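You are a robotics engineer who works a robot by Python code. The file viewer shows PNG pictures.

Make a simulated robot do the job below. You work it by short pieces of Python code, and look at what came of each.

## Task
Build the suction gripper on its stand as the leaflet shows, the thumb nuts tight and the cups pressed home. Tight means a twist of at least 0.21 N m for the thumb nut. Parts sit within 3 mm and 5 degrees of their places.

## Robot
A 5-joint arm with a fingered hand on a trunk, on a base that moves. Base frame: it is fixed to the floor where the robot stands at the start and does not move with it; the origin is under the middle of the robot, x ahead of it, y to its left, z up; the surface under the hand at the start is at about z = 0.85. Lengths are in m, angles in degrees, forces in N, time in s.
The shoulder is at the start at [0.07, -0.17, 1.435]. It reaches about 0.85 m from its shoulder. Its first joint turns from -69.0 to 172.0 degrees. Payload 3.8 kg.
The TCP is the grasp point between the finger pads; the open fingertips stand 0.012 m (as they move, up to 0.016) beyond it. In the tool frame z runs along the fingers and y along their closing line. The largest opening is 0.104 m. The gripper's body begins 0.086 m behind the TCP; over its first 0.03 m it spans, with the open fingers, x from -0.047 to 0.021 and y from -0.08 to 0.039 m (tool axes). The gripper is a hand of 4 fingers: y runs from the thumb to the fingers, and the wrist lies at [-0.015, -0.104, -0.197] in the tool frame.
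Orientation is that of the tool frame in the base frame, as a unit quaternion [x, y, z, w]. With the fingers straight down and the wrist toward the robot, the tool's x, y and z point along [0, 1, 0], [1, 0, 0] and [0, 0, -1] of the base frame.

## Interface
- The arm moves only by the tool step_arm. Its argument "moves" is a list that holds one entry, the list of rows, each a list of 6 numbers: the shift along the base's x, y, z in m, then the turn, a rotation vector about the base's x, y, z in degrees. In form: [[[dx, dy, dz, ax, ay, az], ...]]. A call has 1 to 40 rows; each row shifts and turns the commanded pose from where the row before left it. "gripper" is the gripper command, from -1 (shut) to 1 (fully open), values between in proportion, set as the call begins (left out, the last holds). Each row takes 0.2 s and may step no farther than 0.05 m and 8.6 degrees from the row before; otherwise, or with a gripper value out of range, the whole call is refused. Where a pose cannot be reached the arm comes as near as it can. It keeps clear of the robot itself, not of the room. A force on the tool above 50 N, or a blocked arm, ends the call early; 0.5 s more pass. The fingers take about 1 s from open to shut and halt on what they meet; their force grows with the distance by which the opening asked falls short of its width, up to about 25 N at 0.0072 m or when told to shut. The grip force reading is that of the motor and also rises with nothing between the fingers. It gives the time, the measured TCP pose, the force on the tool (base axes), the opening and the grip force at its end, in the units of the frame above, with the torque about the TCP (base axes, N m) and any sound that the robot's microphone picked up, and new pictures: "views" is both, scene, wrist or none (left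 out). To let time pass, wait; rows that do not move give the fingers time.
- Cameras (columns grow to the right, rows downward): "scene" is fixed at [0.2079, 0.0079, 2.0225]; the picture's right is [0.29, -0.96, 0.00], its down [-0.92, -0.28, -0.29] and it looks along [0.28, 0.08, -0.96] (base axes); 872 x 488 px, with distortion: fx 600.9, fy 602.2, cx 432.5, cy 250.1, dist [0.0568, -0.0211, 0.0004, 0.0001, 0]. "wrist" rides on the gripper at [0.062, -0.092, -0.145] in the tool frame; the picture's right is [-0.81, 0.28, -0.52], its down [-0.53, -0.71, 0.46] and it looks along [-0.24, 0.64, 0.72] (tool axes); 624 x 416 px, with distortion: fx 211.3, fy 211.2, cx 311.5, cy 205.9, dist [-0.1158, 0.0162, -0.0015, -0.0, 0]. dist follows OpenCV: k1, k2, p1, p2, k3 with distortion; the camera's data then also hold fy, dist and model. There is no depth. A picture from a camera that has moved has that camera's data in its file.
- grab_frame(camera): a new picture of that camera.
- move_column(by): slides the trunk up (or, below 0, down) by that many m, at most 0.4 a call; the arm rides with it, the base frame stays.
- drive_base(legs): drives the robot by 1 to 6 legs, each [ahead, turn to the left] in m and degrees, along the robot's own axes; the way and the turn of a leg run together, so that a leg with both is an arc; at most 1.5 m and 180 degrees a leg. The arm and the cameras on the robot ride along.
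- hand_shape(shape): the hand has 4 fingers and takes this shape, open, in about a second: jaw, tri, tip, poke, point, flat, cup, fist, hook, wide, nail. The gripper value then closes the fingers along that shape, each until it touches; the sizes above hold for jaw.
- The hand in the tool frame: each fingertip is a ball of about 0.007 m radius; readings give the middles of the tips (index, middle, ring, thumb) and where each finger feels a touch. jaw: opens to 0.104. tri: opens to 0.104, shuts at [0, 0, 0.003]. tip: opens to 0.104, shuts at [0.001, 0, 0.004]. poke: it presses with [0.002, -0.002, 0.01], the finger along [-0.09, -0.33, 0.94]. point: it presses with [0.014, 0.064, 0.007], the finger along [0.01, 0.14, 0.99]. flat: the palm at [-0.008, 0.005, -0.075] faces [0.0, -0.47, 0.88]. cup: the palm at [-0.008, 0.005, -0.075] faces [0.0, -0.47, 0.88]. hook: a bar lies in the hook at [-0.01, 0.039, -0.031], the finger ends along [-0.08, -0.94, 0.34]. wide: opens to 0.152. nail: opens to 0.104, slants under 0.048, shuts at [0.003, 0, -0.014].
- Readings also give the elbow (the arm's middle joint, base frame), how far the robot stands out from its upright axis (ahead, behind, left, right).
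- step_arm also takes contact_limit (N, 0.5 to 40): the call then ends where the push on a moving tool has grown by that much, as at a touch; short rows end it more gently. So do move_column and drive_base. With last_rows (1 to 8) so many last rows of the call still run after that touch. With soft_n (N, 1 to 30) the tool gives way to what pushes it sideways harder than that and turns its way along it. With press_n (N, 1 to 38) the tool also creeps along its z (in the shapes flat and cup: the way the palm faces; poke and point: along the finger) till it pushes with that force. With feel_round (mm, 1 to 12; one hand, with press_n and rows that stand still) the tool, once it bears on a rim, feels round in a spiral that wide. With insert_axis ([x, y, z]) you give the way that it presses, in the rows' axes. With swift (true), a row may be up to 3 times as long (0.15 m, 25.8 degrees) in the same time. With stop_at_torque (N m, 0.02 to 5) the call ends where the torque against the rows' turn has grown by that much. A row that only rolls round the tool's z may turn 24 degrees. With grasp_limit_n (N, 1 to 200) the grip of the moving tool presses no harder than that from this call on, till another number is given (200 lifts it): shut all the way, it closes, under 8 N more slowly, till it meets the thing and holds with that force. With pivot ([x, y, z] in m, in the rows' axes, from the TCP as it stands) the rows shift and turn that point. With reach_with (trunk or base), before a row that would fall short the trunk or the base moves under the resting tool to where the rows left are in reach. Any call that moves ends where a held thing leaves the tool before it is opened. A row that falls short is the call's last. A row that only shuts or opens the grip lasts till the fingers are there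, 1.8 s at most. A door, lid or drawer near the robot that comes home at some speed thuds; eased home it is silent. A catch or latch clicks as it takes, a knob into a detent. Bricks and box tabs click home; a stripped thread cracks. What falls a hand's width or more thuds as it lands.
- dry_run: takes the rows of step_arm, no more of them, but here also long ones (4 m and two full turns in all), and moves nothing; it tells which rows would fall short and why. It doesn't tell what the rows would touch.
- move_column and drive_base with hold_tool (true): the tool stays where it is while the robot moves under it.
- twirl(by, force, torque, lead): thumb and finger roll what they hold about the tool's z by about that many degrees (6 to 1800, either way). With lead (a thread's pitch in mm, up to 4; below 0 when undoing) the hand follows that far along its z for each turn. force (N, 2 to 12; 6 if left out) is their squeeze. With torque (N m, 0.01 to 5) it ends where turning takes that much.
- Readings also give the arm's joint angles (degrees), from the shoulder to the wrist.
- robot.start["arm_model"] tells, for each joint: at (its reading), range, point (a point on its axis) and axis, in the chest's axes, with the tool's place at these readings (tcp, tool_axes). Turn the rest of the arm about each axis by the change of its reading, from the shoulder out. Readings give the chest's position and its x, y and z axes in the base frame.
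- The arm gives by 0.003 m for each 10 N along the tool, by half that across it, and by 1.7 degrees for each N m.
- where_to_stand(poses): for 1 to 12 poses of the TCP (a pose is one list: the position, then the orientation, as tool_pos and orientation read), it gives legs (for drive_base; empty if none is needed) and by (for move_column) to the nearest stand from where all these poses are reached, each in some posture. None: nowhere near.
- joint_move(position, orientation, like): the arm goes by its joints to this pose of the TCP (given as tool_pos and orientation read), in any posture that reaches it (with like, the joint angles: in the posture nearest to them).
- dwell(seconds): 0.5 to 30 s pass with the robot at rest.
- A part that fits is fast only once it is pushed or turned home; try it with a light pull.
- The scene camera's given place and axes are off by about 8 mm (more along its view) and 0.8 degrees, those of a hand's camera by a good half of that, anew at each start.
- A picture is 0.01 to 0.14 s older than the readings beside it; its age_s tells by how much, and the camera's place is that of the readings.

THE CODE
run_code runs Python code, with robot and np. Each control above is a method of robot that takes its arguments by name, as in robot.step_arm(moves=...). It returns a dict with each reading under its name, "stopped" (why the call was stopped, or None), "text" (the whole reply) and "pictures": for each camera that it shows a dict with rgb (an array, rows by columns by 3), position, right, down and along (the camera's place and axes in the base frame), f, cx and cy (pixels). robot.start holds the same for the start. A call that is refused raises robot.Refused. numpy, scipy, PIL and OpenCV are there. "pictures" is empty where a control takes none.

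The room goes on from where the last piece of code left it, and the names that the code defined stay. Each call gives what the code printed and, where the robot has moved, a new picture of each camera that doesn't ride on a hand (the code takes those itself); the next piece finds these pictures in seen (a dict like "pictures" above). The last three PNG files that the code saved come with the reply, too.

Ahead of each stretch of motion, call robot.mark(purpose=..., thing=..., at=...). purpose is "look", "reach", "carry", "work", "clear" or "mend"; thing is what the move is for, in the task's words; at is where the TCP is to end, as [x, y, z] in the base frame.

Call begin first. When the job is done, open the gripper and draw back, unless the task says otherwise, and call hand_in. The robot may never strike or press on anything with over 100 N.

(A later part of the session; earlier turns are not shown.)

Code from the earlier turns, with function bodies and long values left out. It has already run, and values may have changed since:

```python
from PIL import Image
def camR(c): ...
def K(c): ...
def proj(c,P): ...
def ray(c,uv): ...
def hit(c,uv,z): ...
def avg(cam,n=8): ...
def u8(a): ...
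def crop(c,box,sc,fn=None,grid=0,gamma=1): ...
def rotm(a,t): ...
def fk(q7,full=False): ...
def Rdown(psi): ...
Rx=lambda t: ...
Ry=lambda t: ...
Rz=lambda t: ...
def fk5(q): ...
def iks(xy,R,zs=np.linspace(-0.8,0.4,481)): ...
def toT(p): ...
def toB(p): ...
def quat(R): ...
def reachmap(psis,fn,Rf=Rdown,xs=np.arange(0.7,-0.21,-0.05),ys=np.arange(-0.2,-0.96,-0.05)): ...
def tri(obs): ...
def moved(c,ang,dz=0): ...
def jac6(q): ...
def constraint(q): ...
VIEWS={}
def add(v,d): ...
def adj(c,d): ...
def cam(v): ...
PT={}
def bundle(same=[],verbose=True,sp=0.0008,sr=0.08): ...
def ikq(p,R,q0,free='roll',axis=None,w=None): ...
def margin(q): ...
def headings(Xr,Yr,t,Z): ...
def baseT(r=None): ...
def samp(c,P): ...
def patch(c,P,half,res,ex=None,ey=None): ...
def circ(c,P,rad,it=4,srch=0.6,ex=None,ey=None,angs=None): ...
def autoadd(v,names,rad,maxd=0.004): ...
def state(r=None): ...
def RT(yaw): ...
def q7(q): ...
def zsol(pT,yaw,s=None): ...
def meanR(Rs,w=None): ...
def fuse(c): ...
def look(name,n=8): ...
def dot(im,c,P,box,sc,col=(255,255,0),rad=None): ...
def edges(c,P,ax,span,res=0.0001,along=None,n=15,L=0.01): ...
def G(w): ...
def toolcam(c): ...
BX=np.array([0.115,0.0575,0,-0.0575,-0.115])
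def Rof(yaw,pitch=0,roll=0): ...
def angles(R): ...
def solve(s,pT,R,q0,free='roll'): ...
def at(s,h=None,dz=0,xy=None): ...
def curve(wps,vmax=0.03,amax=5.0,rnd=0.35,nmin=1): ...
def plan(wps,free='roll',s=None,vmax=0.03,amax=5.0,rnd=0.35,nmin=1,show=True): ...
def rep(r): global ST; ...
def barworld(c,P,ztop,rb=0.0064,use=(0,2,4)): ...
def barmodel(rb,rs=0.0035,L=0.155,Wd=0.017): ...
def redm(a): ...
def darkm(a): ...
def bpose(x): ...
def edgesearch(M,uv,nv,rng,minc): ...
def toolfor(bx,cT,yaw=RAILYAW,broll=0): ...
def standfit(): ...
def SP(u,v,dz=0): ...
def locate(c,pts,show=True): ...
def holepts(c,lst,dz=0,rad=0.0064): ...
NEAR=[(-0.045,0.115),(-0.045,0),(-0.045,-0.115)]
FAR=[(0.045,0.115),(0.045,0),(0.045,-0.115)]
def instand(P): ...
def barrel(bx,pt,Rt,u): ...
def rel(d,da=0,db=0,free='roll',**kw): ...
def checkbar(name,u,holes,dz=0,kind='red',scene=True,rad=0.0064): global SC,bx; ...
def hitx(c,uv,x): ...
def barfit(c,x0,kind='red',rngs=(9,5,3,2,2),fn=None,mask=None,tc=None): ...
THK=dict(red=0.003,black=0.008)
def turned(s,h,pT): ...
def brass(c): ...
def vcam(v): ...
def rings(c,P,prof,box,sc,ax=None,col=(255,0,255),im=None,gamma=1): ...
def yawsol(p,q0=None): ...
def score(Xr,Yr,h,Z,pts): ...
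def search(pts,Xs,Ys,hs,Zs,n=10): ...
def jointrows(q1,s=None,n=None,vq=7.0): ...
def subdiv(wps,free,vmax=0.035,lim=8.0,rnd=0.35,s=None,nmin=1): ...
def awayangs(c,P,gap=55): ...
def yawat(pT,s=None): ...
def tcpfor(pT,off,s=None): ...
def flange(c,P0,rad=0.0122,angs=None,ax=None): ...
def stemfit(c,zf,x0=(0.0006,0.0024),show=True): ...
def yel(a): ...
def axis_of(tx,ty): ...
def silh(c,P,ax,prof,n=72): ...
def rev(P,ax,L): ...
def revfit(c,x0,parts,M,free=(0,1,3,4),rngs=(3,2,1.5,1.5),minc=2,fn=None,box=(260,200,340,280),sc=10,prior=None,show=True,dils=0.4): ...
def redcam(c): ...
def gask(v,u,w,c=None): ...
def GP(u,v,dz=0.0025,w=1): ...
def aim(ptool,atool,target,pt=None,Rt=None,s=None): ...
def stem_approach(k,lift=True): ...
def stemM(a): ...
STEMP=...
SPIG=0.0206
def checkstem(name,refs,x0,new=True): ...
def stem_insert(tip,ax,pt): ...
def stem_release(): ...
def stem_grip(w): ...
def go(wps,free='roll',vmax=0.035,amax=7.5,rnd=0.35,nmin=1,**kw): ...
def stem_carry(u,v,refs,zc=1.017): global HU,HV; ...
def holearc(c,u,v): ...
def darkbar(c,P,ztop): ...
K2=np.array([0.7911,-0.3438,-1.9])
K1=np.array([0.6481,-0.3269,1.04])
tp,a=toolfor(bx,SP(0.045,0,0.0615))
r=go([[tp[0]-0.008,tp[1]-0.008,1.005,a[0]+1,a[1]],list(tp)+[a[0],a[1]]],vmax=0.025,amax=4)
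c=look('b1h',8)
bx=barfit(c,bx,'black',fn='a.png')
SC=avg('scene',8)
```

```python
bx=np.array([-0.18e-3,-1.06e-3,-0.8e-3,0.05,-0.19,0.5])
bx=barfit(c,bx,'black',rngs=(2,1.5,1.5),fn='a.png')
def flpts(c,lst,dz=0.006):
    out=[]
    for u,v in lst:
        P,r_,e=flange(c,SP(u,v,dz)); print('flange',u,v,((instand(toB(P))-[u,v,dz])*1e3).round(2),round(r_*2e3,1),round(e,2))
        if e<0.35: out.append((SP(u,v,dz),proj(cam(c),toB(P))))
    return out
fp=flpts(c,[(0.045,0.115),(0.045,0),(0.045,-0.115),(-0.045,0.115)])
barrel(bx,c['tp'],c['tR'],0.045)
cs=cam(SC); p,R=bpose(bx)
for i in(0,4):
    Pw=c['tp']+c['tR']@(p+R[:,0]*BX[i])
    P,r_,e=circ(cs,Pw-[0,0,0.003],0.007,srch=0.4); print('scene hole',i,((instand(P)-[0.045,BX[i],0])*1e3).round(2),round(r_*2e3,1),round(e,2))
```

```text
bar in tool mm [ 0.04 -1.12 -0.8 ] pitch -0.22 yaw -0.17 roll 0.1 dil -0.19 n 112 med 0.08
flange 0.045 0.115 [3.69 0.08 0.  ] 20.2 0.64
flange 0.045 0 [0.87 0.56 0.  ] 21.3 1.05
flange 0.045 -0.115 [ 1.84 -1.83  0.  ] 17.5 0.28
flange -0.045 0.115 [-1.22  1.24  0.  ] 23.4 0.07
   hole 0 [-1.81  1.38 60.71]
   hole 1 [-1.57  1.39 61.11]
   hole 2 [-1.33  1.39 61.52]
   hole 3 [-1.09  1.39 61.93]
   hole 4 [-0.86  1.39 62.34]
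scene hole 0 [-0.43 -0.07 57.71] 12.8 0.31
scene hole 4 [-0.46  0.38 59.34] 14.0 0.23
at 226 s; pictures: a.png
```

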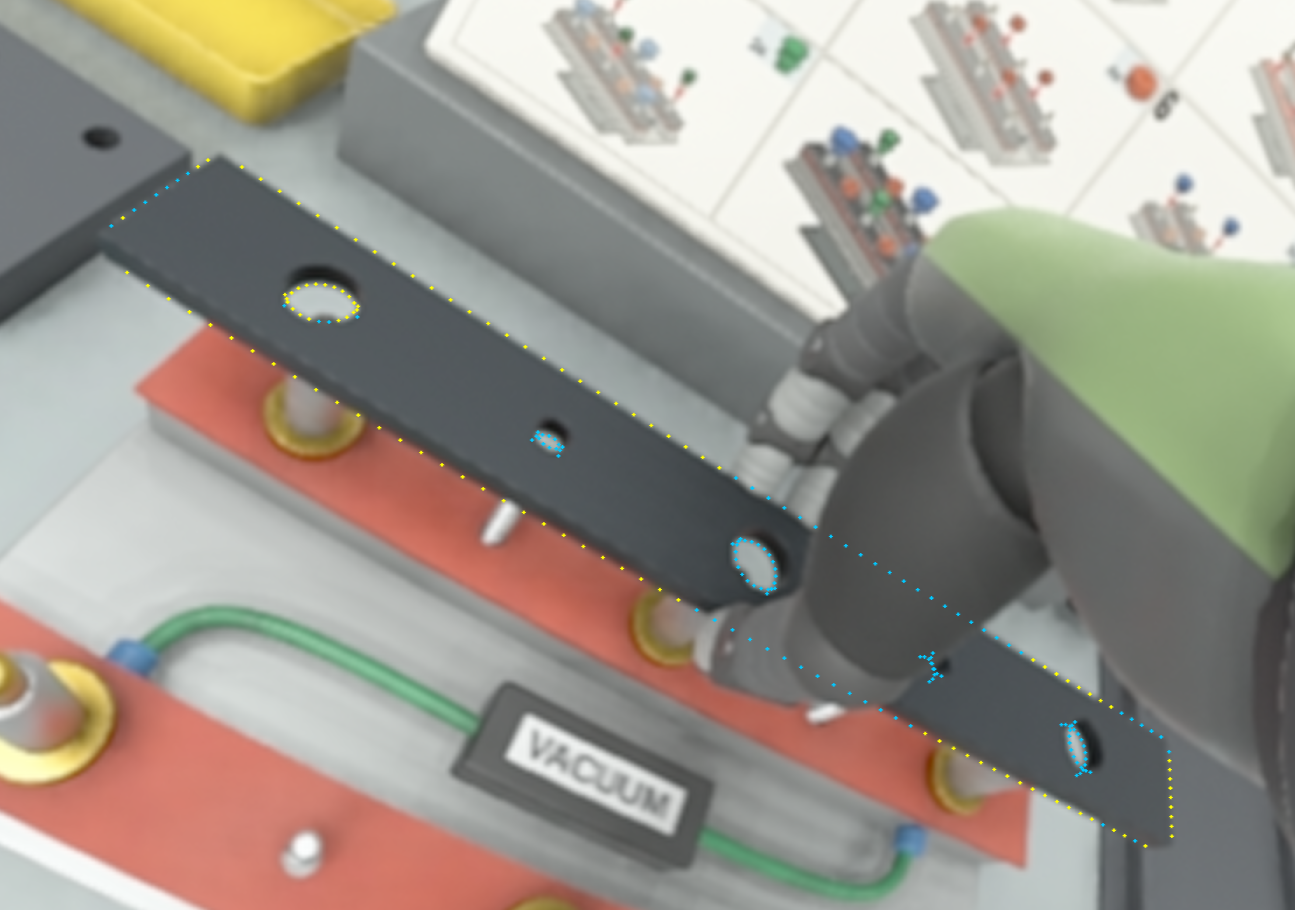

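```python
r=rep(robot.move_column(by=-0.047,contact_limit=3))
c=look('b1d',8); bx=barfit(c,bx,'black',rngs=(3,2,1.5),fn='a.png'); SC=avg('scene',8); crop(SC,(250,150,460,280),6,'b.png')
barrel(bx,c['tp'],c['tR'],0.045)
```

```text
t229.4 P [611.6  65.  948.3] ypr [-0.49 -0.19 -1.53] F [ 0.7  0.3 -1.1] M [ 0.01 -0.01 -0.02] w 28.2 gf 10.0 h 88.0 Z 1.373 STOP the force on the tool changed by as much as was asked; the commanded pose is now the measured one {'touch': [[9.0, 16.3, 4.0], [-9.4, 17.5, 4.4], None, [-0.4, -18.3, 3.9]]}
bar in tool mm [-0.5  -1.03 -0.88] pitch 0.33 yaw -0.27 roll 1.7 dil 0.04 n 106 med 0.06
   hole 0 [-0.41 -0.39 17.95]
   hole 1 [-0.18 -0.39 17.82]
   hole 2 [ 0.06 -0.39 17.69]
   hole 3 [ 0.29 -0.39 17.55]
   hole 4 [ 0.53 -0.39 17.42]
at 229 s; pictures: scene, a.png, b.png
```

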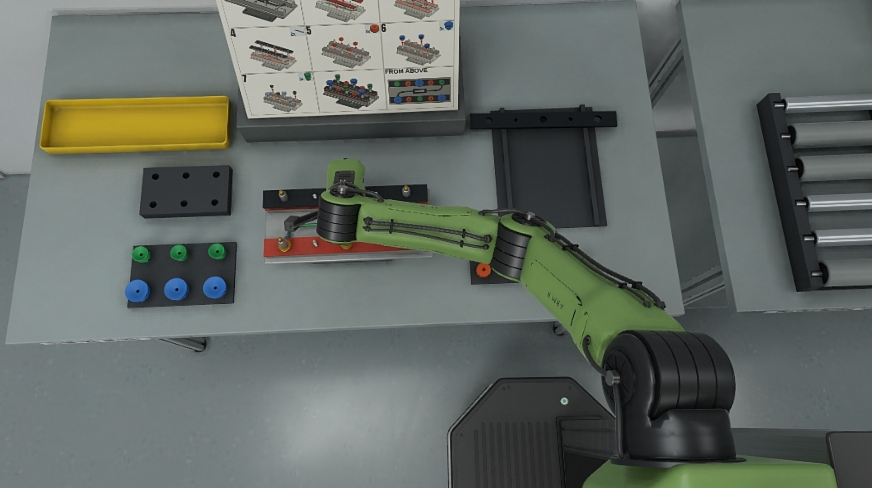

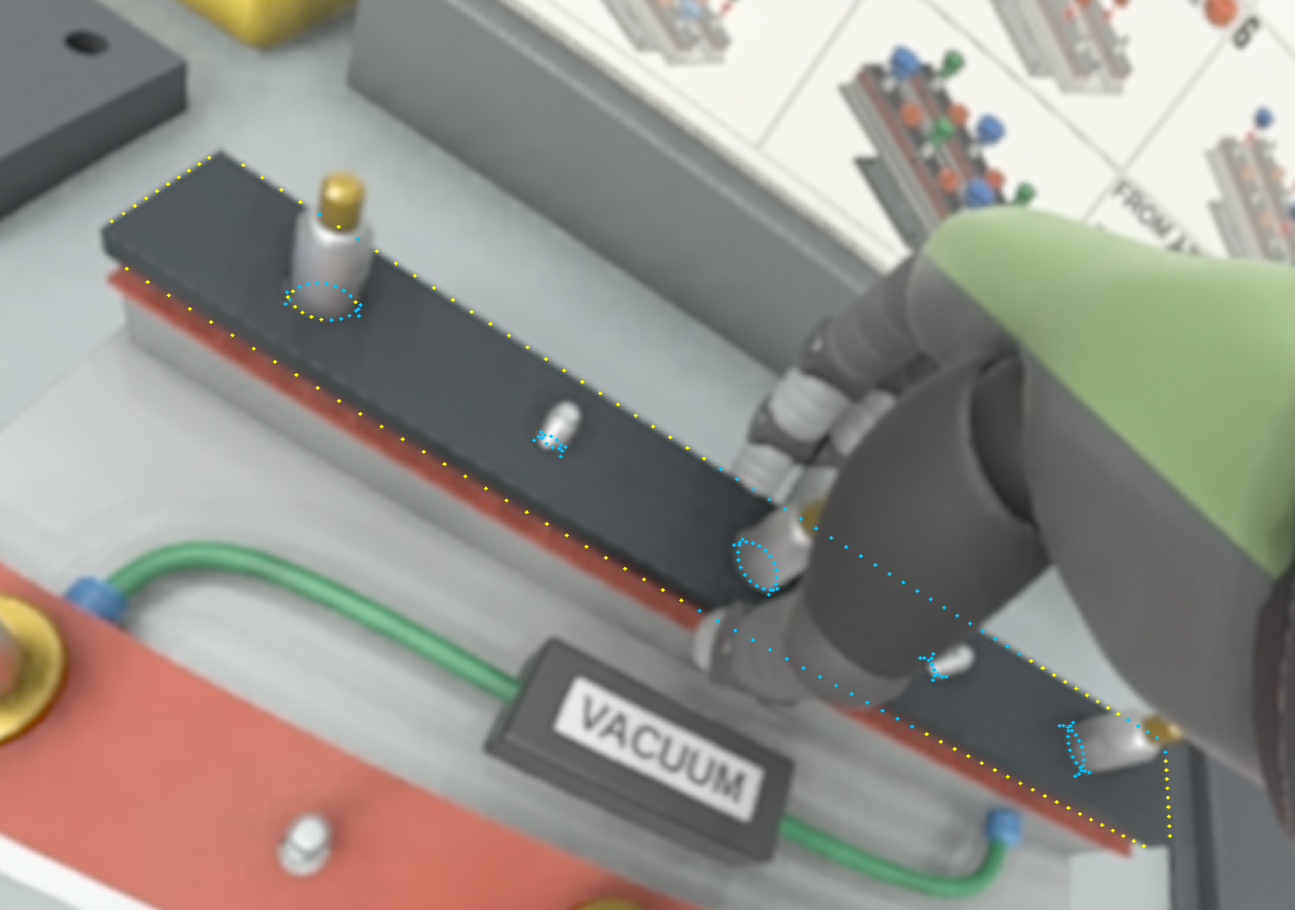

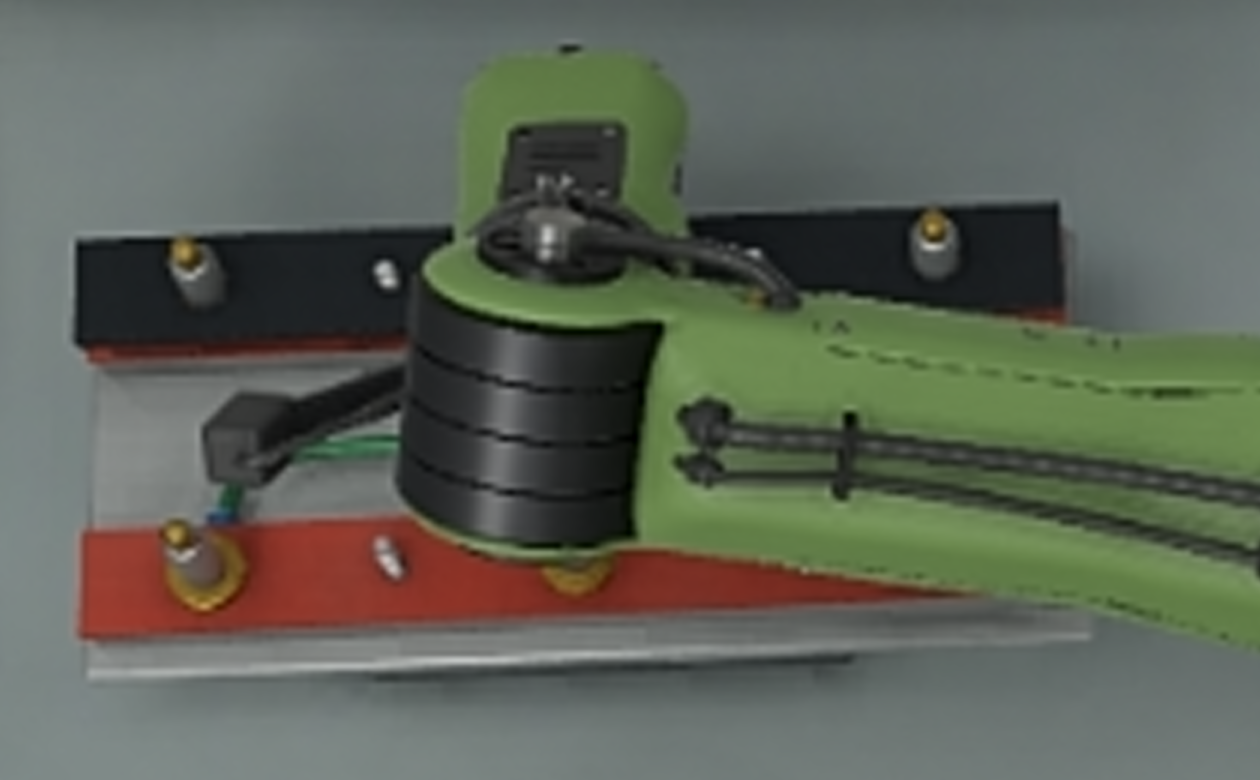

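```python
r=rep(robot.move_column(by=-0.004,contact_limit=4))
c=look('b1e',8); bx=barfit(c,bx,'black',rngs=(3,2,1.5),fn='a.png'); barrel(bx,c['tp'],c['tR'],0.045)
crop(c,(250,180,360,290),9,'b.png',gamma=0.7)
```

```text
t230.4 P [611.5  65.1 948.2] ypr [-0.41 -0.19 -1.53] F [-0.4 -0.1 -1.3] M [-0.04  0.03 -0.03] w 28.0 gf 10.2 h 88.0 Z 1.373 STOP the force on the tool changed by as much as was asked; the commanded pose is now the measured one {'touch': [[9.4, 17.1, 3.9], [-9.0, 16.6, 4.0], None, [-0.1, -17.1, 3.3]]}
bar in tool mm [-0.89 -1.23 -1.36] pitch 0.39 yaw -0.12 roll 1.9 dil -0.02 n 108 med 0.06
   hole 0 [-0.56 -0.65 18.49]
   hole 1 [-0.41 -0.65 18.29]
   hole 2 [-0.27 -0.65 18.09]
   hole 3 [-0.12 -0.65 17.89]
   hole 4 [ 0.03 -0.65 17.69]
at 230 s; pictures: scene, a.png, b.png
```

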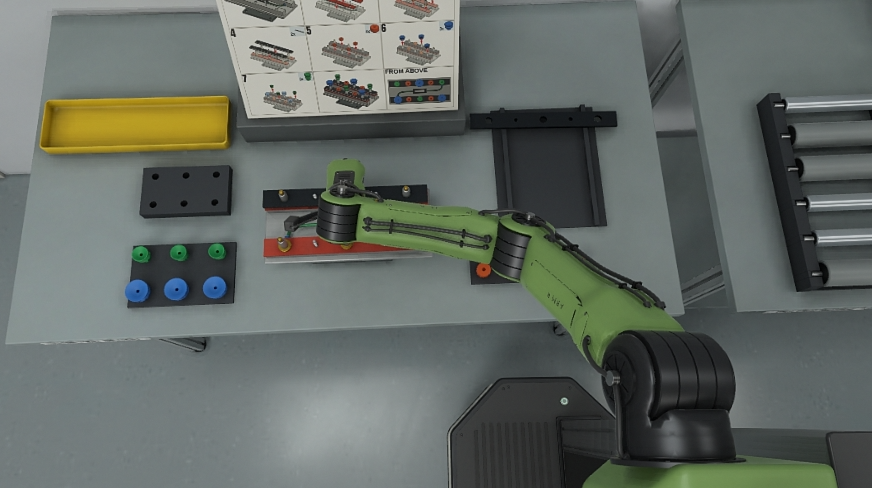

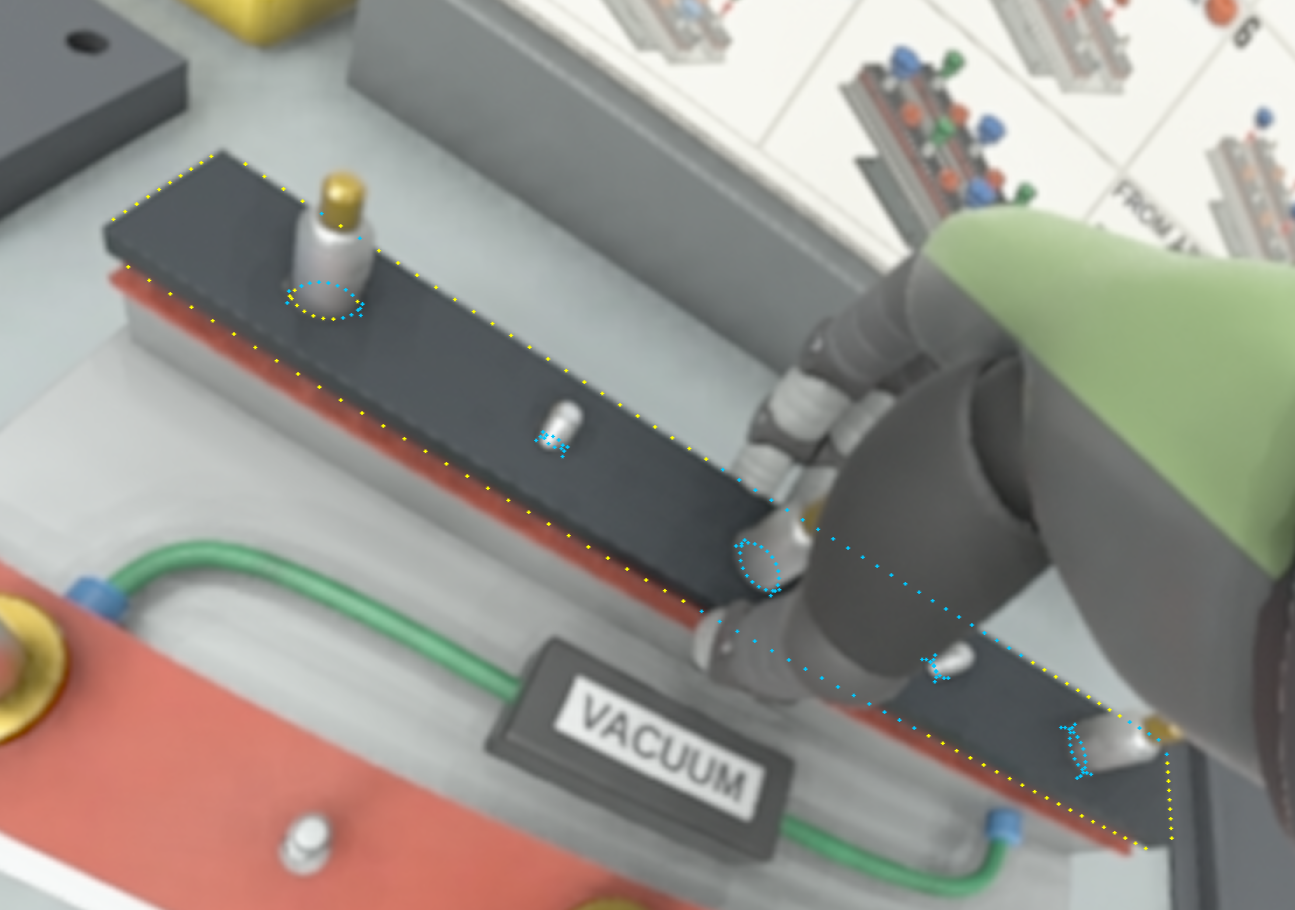

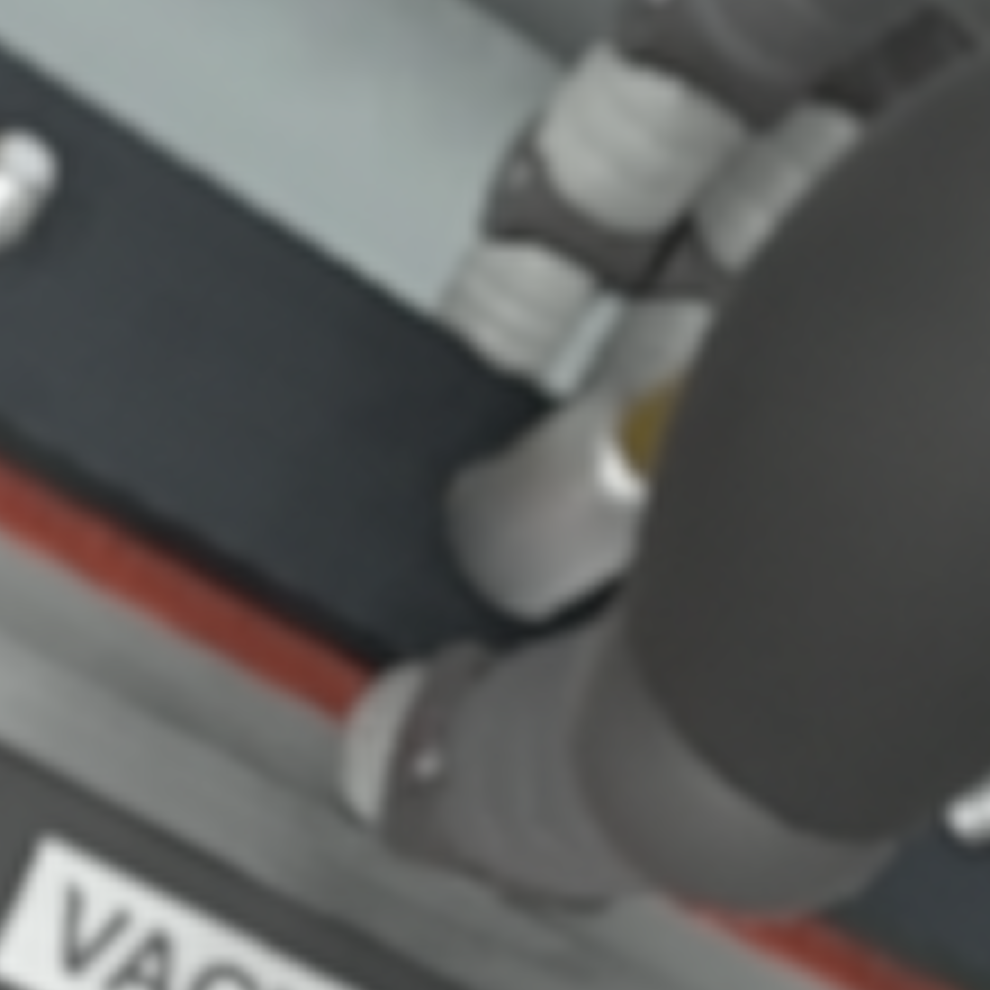

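```python
print(STEMP,SPIG,THK)
print(list(VIEWS.keys()))
cc=cam(c)
box=(100,110,230,240)
im=rings(cc,toB(SP(0.045,0.115,0)),[(7,18),(7,38),(3.5,41),(3.5,49)],box,9,gamma=0.7)
for z,col in ((0.0,(0,255,0)),(0.003,(0,255,255)),(0.0115,(255,255,0)),(0.018,(255,128,0))):
    for v in np.arange(0.05,0.156,0.003): dot(im,cc,toB(SP(0.028,v,z)),np.array(box),9,col)
Image.fromarray(im).save('a.png')
box=(0,200,130,330)
im=rings(cc,toB(SP(-0.045,0.115,0)),[(12,3),(12,7),(7,38),(3.5,41),(3.5,49)],box,9,gamma=0.8); Image.fromarray(im).save('b.png')
Image.fromarray(u8(c['rgb'])).resize((1248,832)).save('c.png')
```

```text
[([(11.5, -1), (12.2, -0.3), (12.2, 2.0), (11.5, 2.8)], (85, 280)), ([(3.1, -35), (3.1, -38), (3.6, -40.5), (2.8, -42.3), (1, -43.2)], (-80, 170))] 0.0206 {'red': 0.003, 'black': 0.0065}
['w0', 'w1', 'S', 'w2', 'w3', 'w4', 'w5', 'w6', 'w7', 'w8', 'w9', 'w10', 'w11', 'w12', 'w13', 'w14', 'w15', 'w16', 'w17', 'w18', 'w19', 'w20', 'w21', 'w22', 'w23', 'w24', 'tmp', 'w25', 'w26', 'w27', 'w28', 'w29', 'w30', 'w31', 'w32', 'w33', 'w34', 'w35', 'w36', 'w37', 'aFR', 'g', 'h', 'i', 'aNC', 'aFC', 'aNL', 'aFL', 'k1', 'k2', 'b1up', 'b1h', 'b1d', 'b1e']
at 230 s; pictures: a.png, b.png, c.png
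```

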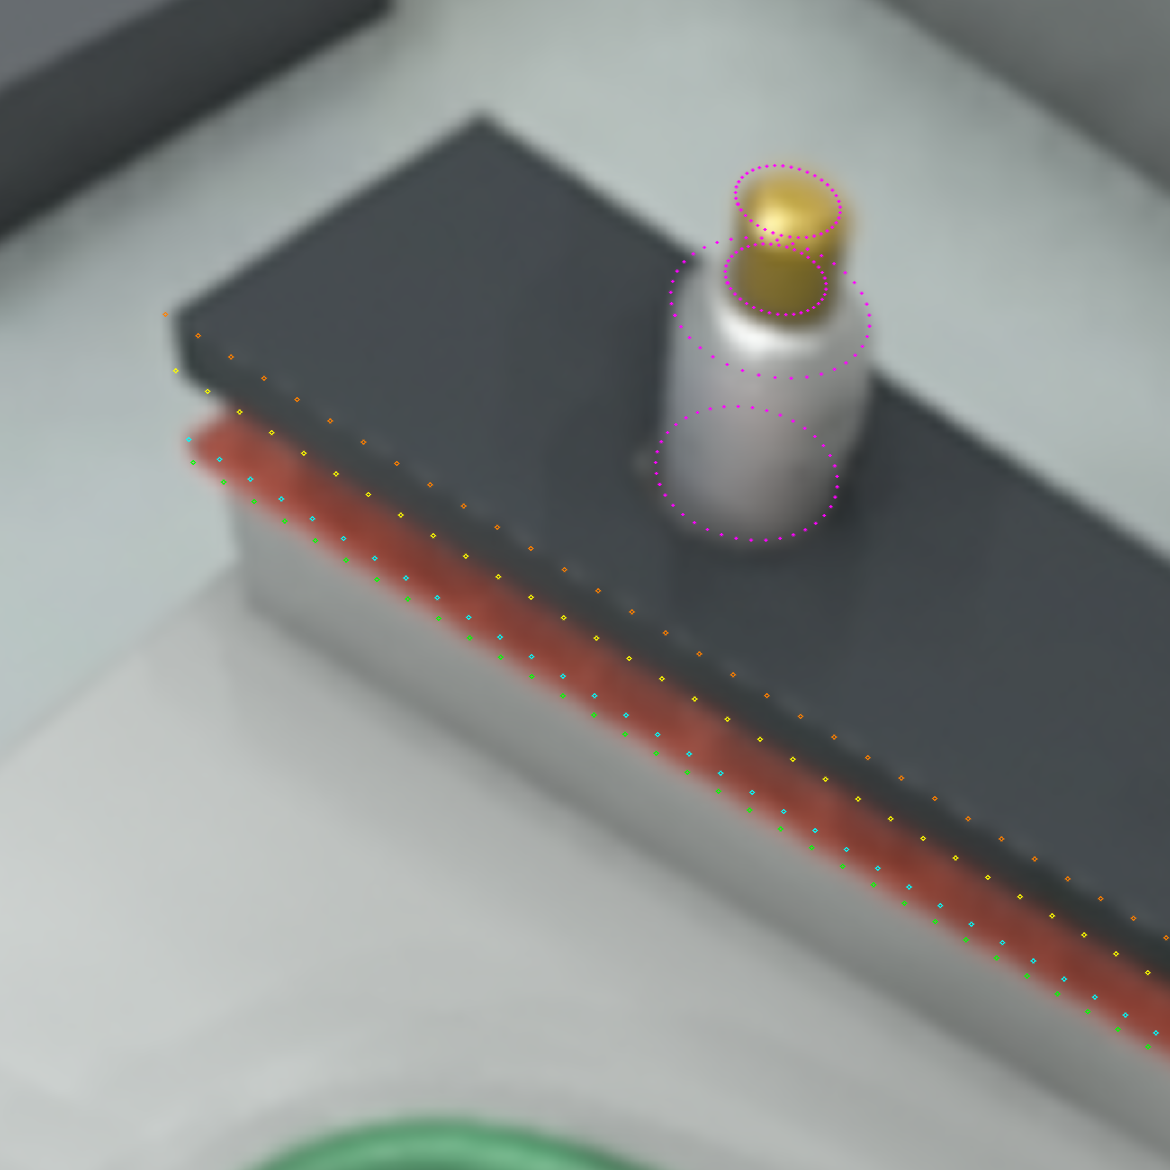

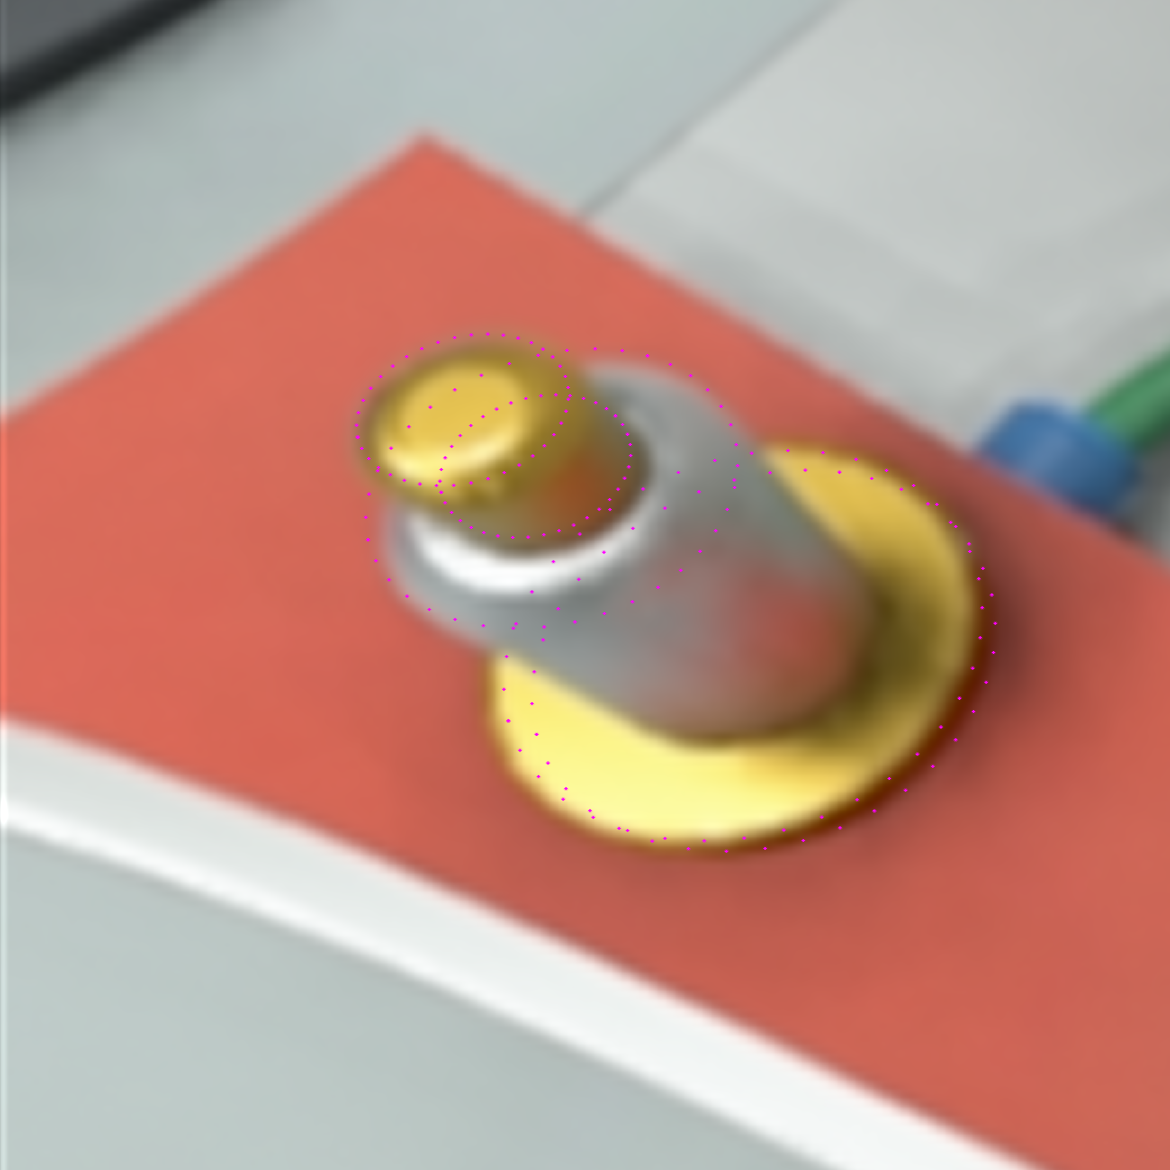

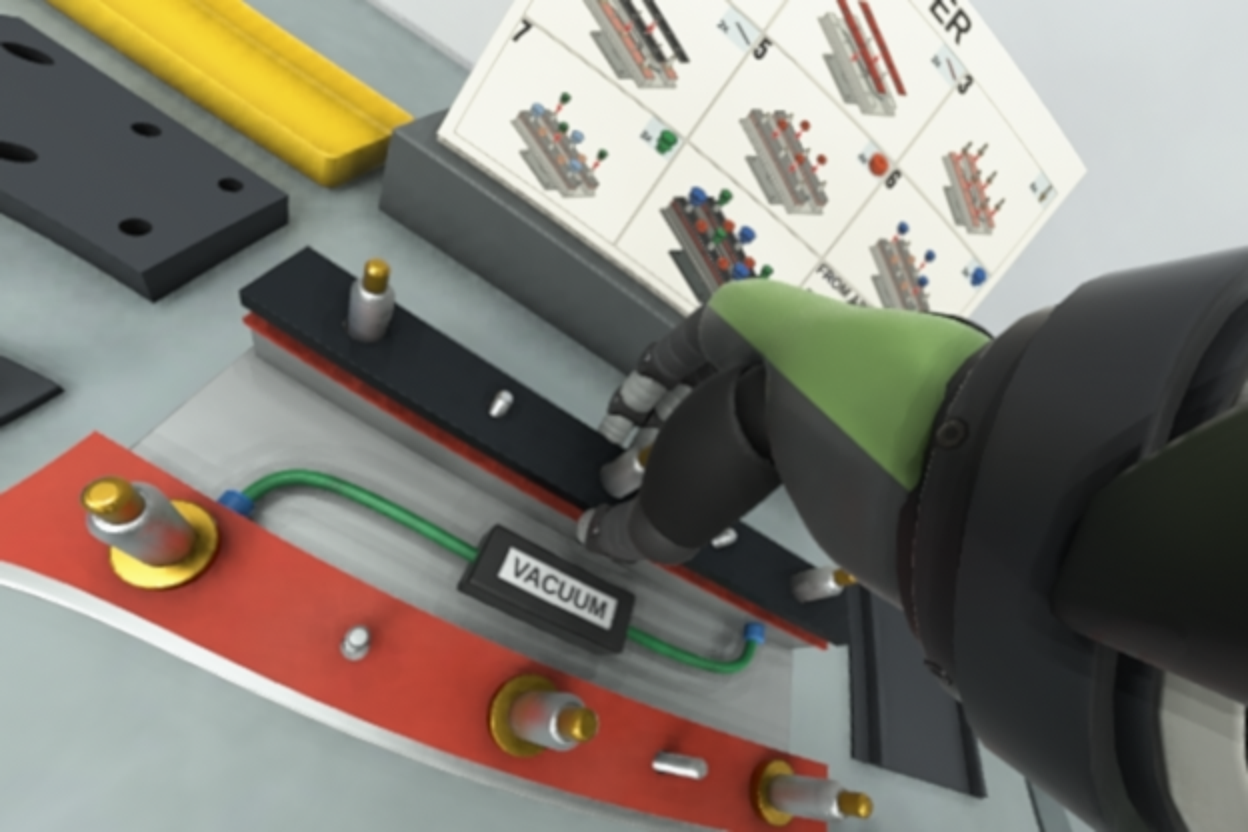

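```python
robot.mark(purpose='clear',thing='black bar',at=toB([0.611,0.065,1.0]).tolist())
r=rep(robot.step_arm(moves=[[[0]*6]],gripper=G(0.050)))
c=look('b1f',8); bx2=barfit(c,bx+[0,0,0.004,0,0,0],'black',rngs=(4,3,2,1.5),fn='a.png'); barrel(bx2,c['tp'],c['tR'],0.045)
```

```text
t231.7 P [612.4  64.4 947.6] ypr [-0.42 -0.07 -1.51] F [ 0.7 -0.   0. ] M [-0.   -0.03  0.  ] w 49.3 gf 0.1 h 88.0 Z 1.373  {'mean force': [-0.16, 0.14, 0.13]}
bar in tool mm [ 0.83 -0.69 -1.41] pitch -0.20 yaw 0.20 roll 1.8 dil 0.15 n 114 med 0.09
   hole 0 [ 1.52  0.48 16.71]
   hole 1 [ 1.35  0.49 17.01]
   hole 2 [ 1.17  0.49 17.31]
   hole 3 [ 1.    0.49 17.61]
   hole 4 [ 0.83  0.49 17.92]
at 232 s; pictures: scene, a.png
```

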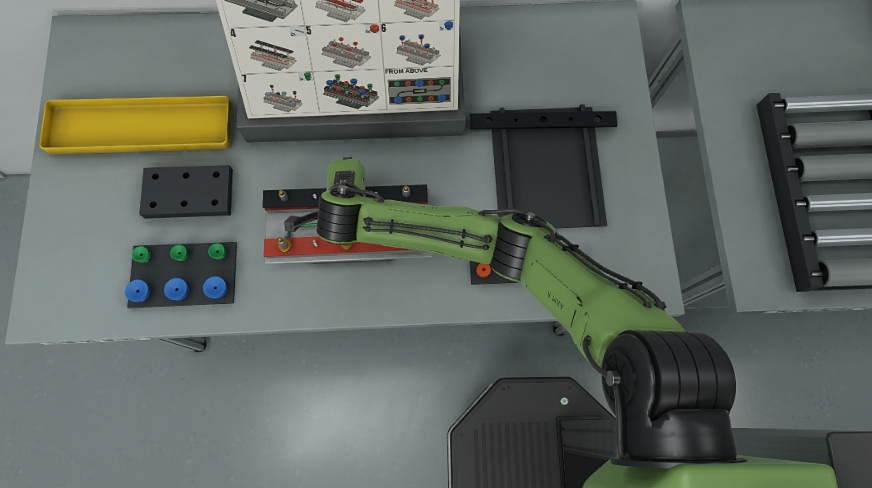

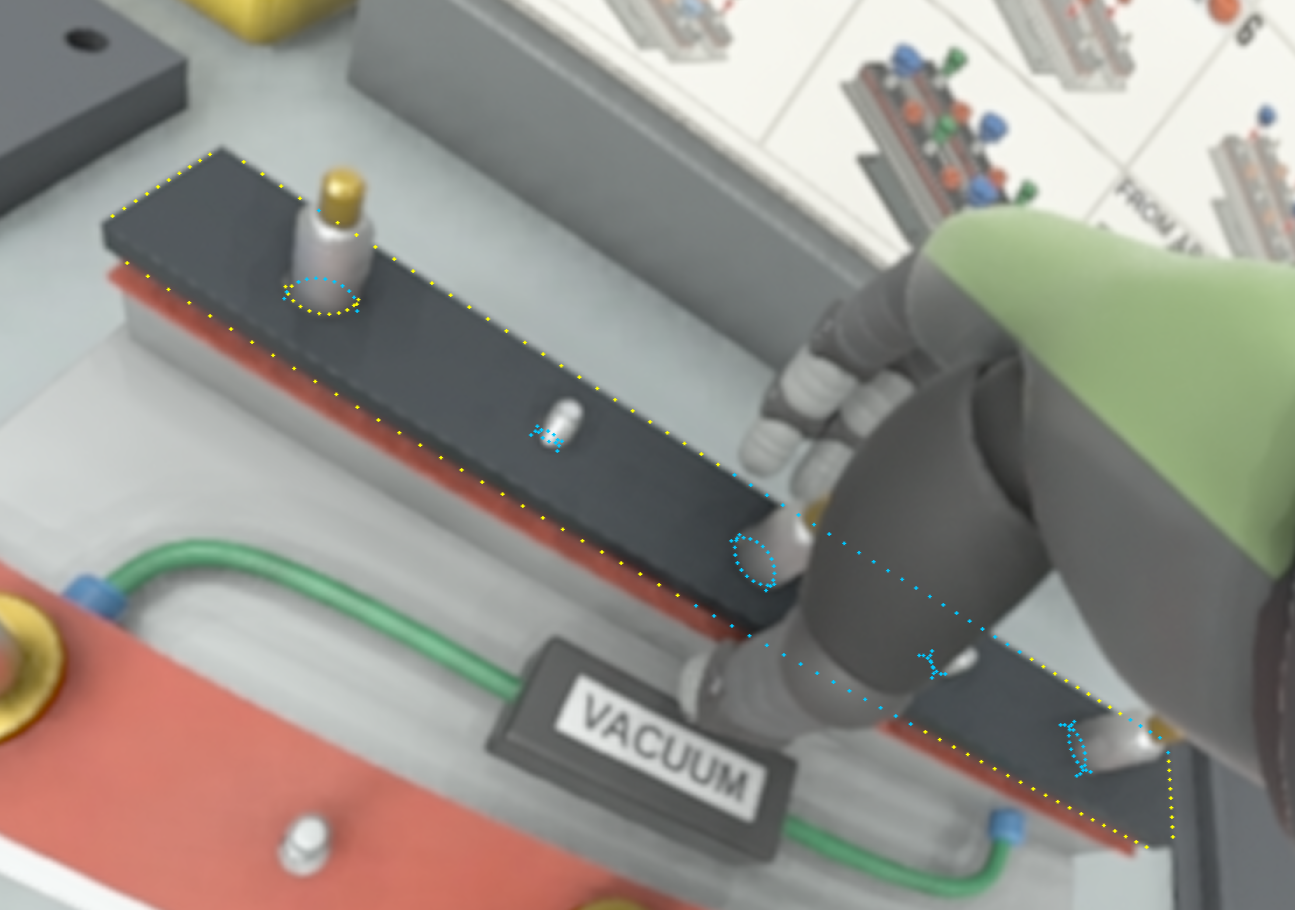

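```python
cc=cam(c)
zs=np.arange(-0.008,0.024,0.0005)
for vr in ((0.13,0.15),(0.07,0.09),(0.03,0.05),(-0.15,-0.12)):
    P=np.array([[toB(SP(0.0285,v,z)) for z in zs] for v in np.linspace(*vr,20)])
    val=samp(cc,P).mean(0)
    print(vr); print(' z',' '.join('%4.0f'%(z*1e3) for z in zs[::2])); 
    for k in (0,1): print('RG'[k],'',' '.join('%4.0f'%x for x in val[::2,k]))
# rectified side view
vs=np.arange(0.17,-0.17,-0.00025); zs=np.arange(0.06,-0.03,-0.00025)
P=toB(SP(0.0285,0,0))+vs[None,:,None]*(toB(SP(0,1,0))-toB(SP(0,0,0)))+zs[:,None,None]*np.array([0,0,1.])
Image.fromarray(u8(255*(samp(cc,P)/255)**0.6)).save('a.png')
crop(VIEWS['b1up'],(110,110,190,190),12,'b.png',gamma=0.6)
crop(VIEWS['b1up'],(220,80,350,180),9,'c.png',gamma=0.6)
```

```text
(0.13, 0.15)
 z   -8   -7   -6   -5   -4   -3   -2   -1    0    1    2    3    4    5    6    7    8    9   10   11   12   13   14   15   16   17   18   19   20   21   22   23
R   111  112  113  114  116  119  124  130  135  137  134  130  125  118  112  108  105  100   93   82   67   51   41   37   36   35   37   40   42   41   40   40
G   116  117  118  119  120  120  119  115  105   90   72   57   48   43   40   39   40   40   42   43   41   38   37   38   39   39   42   45   47   46   45   45
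(0.07, 0.09)
 z   -8   -7   -6   -5   -4   -3   -2   -1    0    1    2    3    4    5    6    7    8    9   10   11   12   13   14   15   16   17   18   19   20   21   22   23
R    96   98   99  101  103  106  110  115  119  119  116  111  106  101   97   94   91   87   80   68   54   40   32   28   26   26   30   37   40   40   39   39
G   100  102  104  105  106  106  105  101   92   78   63   50   41   36   34   34   34   35   34   33   30   28   27   28   28   30   34   41   45   45   44   44
(0.03, 0.05)
 z   -8   -7   -6   -5   -4   -3   -2   -1    0    1    2    3    4    5    6    7    8    9   10   11   12   13   14   15   16   17   18   19   20   21   22   23
R    98  100  101  103  104  106  109  112  113  111  108  104  102  101  100   98   95   90   82   69   54   39   29   23   21   22   25   31   34   35   34   34
G   102  104  105  106  106  106  103   98   89   75   60   48   40   37   36   36   36   36   35   32   27   23   21   21   22   24   29   34   38   39   39   38
(-0.15, -0.12)
 z   -8   -7   -6   -5   -4   -3   -2   -1    0    1    2    3    4    5    6    7    8    9   10   11   12   13   14   15   16   17   18   19   20   21   22   23
R   105  107  109  111  113  116  120  122  123  121  118  114  110  107  105  104  102   98   93   85   74   62   53   47   44   43   41   40   39   38   39   40
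G   110  111  112  112  112  111  108  103   94   83   71   59   50   45   43   44   47   50   53   54   52   49   45   44   44   44   44   43   42   42   42   43
at 232 s; pictures: a.png, b.png, c.png
```

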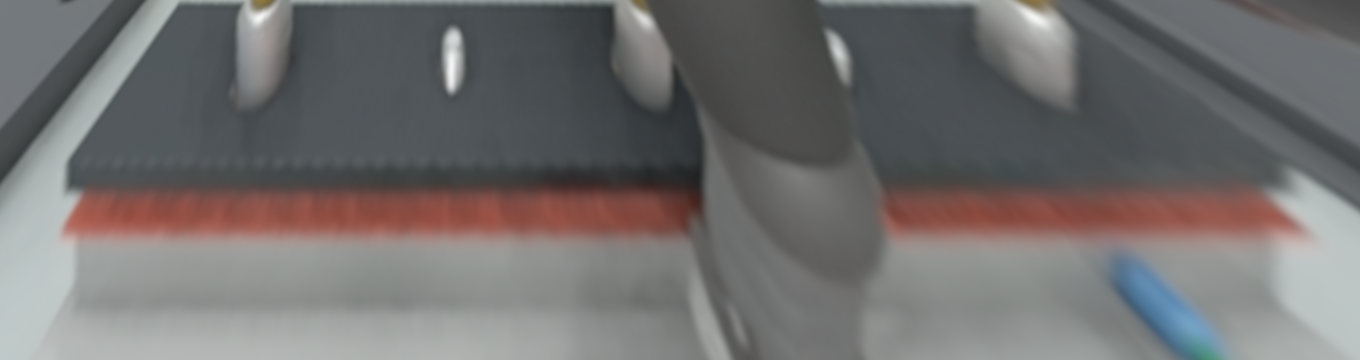

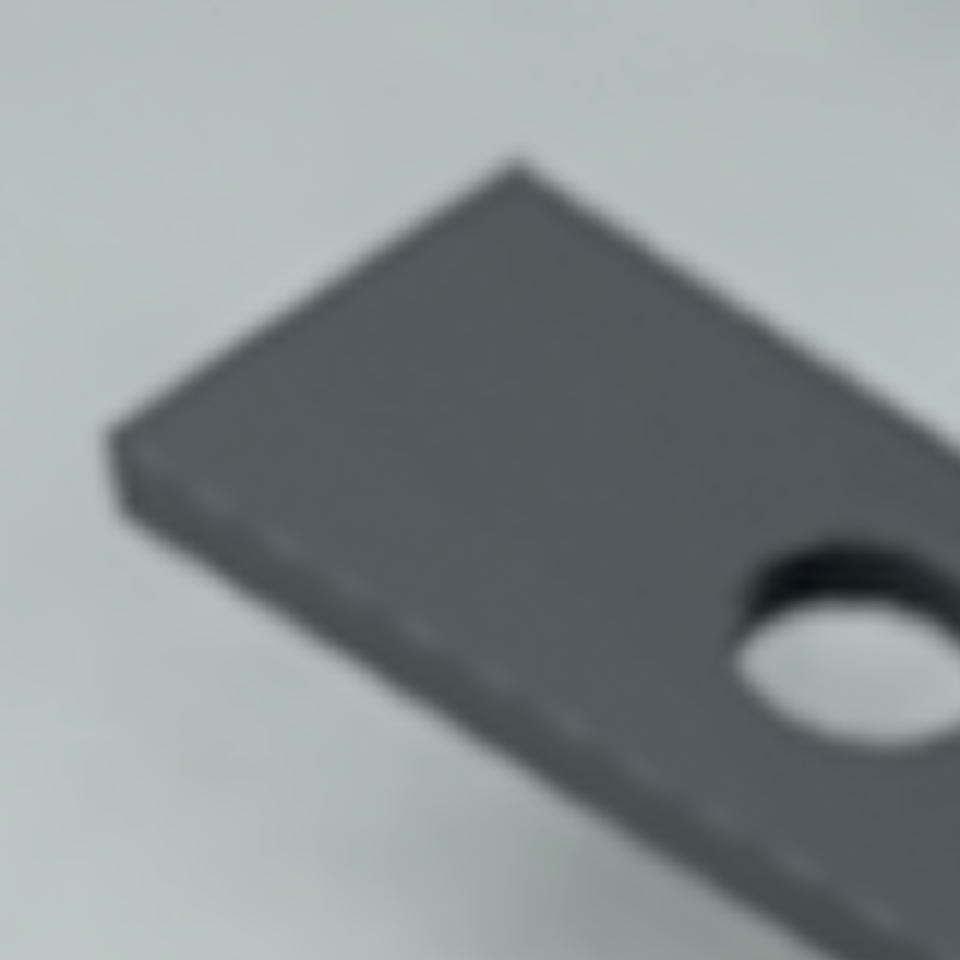

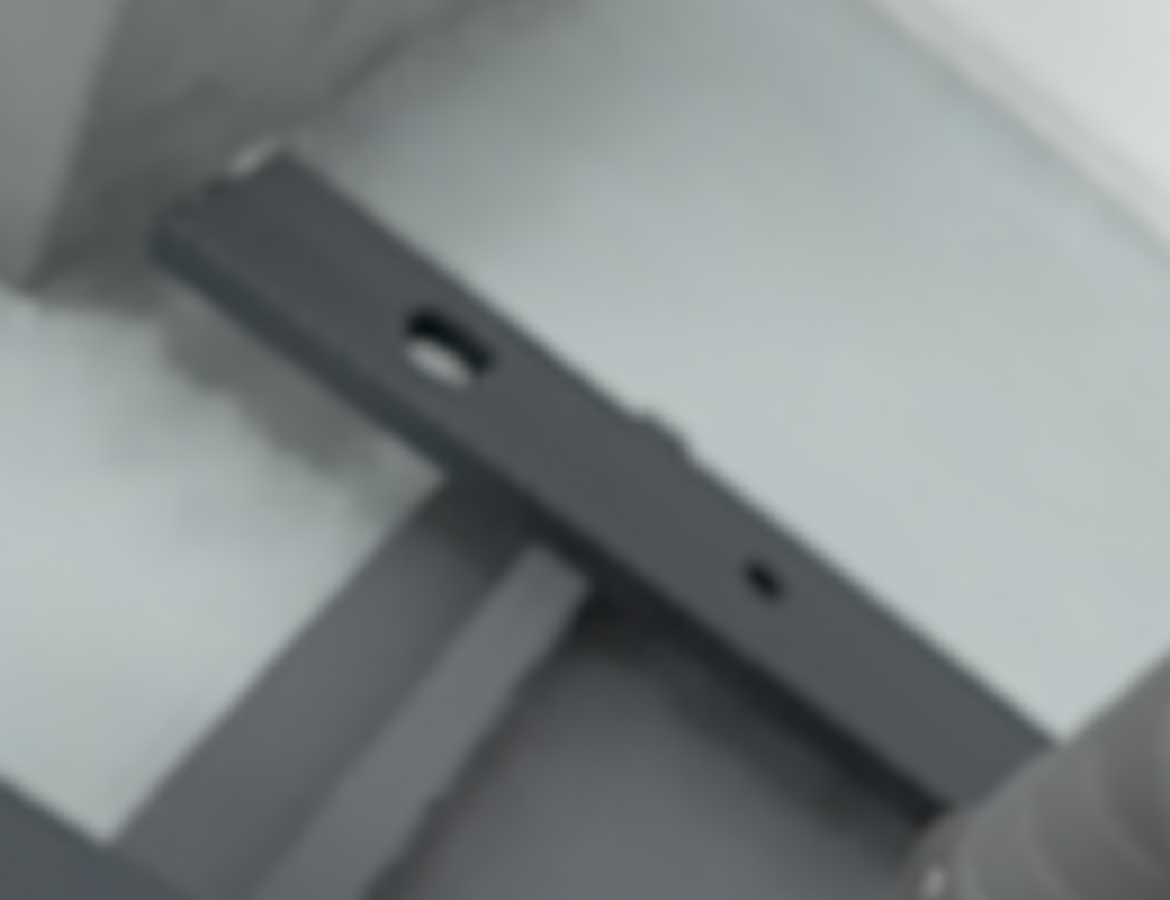

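```python
print(NEAR,FAR,K1,K2)
print({k:np.round(np.array(v)*1e3,1).tolist() for k,v in PT.items()})
SC=avg('scene',12); cs=cam(SC); cc=cam(c)
def blob(c,P,M,rpx):
    uv=proj(c,P)
    for i in range(4):
        yy,xx=np.mgrid[0:M.shape[0],0:M.shape[1]]; w=np.maximum(M-0.5*M[(np.hypot(xx-uv[0],yy-uv[1])<rpx)].max(),0)*(np.hypot(xx-uv[0],yy-uv[1])<rpx); uv=np.array([(w*xx).sum(),(w*yy).sum()])/w.sum()
    return uv
for u,v in ((0.045,0.115),(-0.045,0.115),(0.045,-0.115)):
    P=toB(SP(u,v,0.045)); a=blob(cs,P,np.maximum(yel(SC['rgb']),0),3); b=blob(cc,P,np.maximum(yel(c['rgb']),0),7 if u>0 else 14)
    Q,e=tri([(cs,a),(cc,b)]); print(u,v,(instand(Q)*1e3).round(1),e)
crop(c,(330,340,450,416),10,'a.png',gamma=0.8)
crop(VIEWS['b1h'],(150,160,330,290),7,'b.png',gamma=0.8)
S=cam('S'); crop(VIEWS['S'],(225,0,465,120),6,'c.png')
```

```text
[(-0.045, 0.115), (-0.045, 0), (-0.045, -0.115)] [(0.045, 0.115), (0.045, 0), (0.045, -0.115)] [ 0.6481 -0.3269  1.04  ] [ 0.7911 -0.3438 -1.9   ]
{'r1L': [635.9, -19.0, 869.3], 'r1C': [673.5, -127.6, 869.2], 'r1R': [711.1, -236.5, 869.3], 'b1C': [732.8, -86.3, 873.8], 'r2L': [759.4, 48.5, 869.3], 'r2C': [790.8, -62.0, 869.2], 'r2R': [822.2, -172.5, 869.2], 'b2C': [860.6, -60.0, 873.8], 'nut2': [532.1, -65.0, 873.8], 'nut3': [544.2, -127.0, 873.9], 'nut4': [577.3, -204.1, 874.0], 'trayFR': [554.7, -227.3, 853.3], 'rackFL': [604.8, -35.3, 851.4], 'rackFR': [676.3, -242.9, 853.8], 'hFL': [516.2, 373.3, 931.8], 'hFC': [553.8, 264.7, 931.8], 'hFR': [591.4, 155.9, 931.8], 'hNL': [431.0, 344.1, 931.7], 'hNC': [468.6, 235.2, 931.7], 'hNR': [506.2, 126.4, 931.8], 'g1': [348.0, 619.0, 878.2], 'g2': [371.2, 550.3, 878.4], 'g3': [395.1, 482.6, 878.3], 'cupTrayFR': [428.5, 464.6, 853.3], 'blkNR': [479.4, 499.0, 873.0], 'blkFR': [572.7, 531.2, 873.1], 'blkNL':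 [423.4, 658.5, 872.8], 'r2l': [775.2, -7.0, 869.3], 'b2l': [843.0, -5.2, 873.8], 'b1L': [695.0, 22.1, 873.8], 'r2cFL': [765.5, 92.3, 869.2], 'r2cNL': [731.5, 82.1, 869.0], 'b1cFL': [698.1, 65.2, 873.6], 'b1cNL': [665.9, 54.6, 873.4], 'sNLt': [449.8, 640.1, 917.3], 'sNCt': [469.4, 584.4, 917.4], 'sNRt': [489.0, 527.5, 917.3], 'sFLt': [506.2, 659.9, 917.3], 'sFCt': [525.7, 603.8, 917.3], 'sFRt': [545.5, 547.1, 917.3], 'tNL': [450.0, 289.8, 957.8], 'tNR': [487.4, 180.8, 957.9], 'tFL': [535.0, 318.8, 957.8], 'tFR': [572.6, 209.7, 957.9], 'leafBR': [803.1, 112.3, 923.8], 'leafBL': [660.5, 507.5, 924.0], 'vacFL': [512.1, 286.9, 925.0], 'vacNL': [488.3, 278.8, 924.9], 'vacFR': [535.5, 221.1, 925.0], 'u1': [280.1, 595.3, 878.9], 'u2': [303.4, 527.1, 878.9], 'u3': [326.9, 459.1, 878.9], 'nut1': [511.0, -25.3, 873.9], 'rFL': [516.6, 372.6, 935.2], 'rFC': [554.0, 265.1, 934.5], 'blkNRb': [478.8, 500.3, 849.7], 'gNR': [506.9, 125.6, 935.4]}
0.045 0.115 [ 44.  113.4  49.9] [0.0003, 0.0003]
-0.045 0.115 [-45.1 114.9  47.1] [0.0003, 0.0003]
0.045 -0.115 [  45.4 -114.8   43.1] [0.0008, 0.0008]
at 232 s; pictures: a.png, b.png, c.png
```

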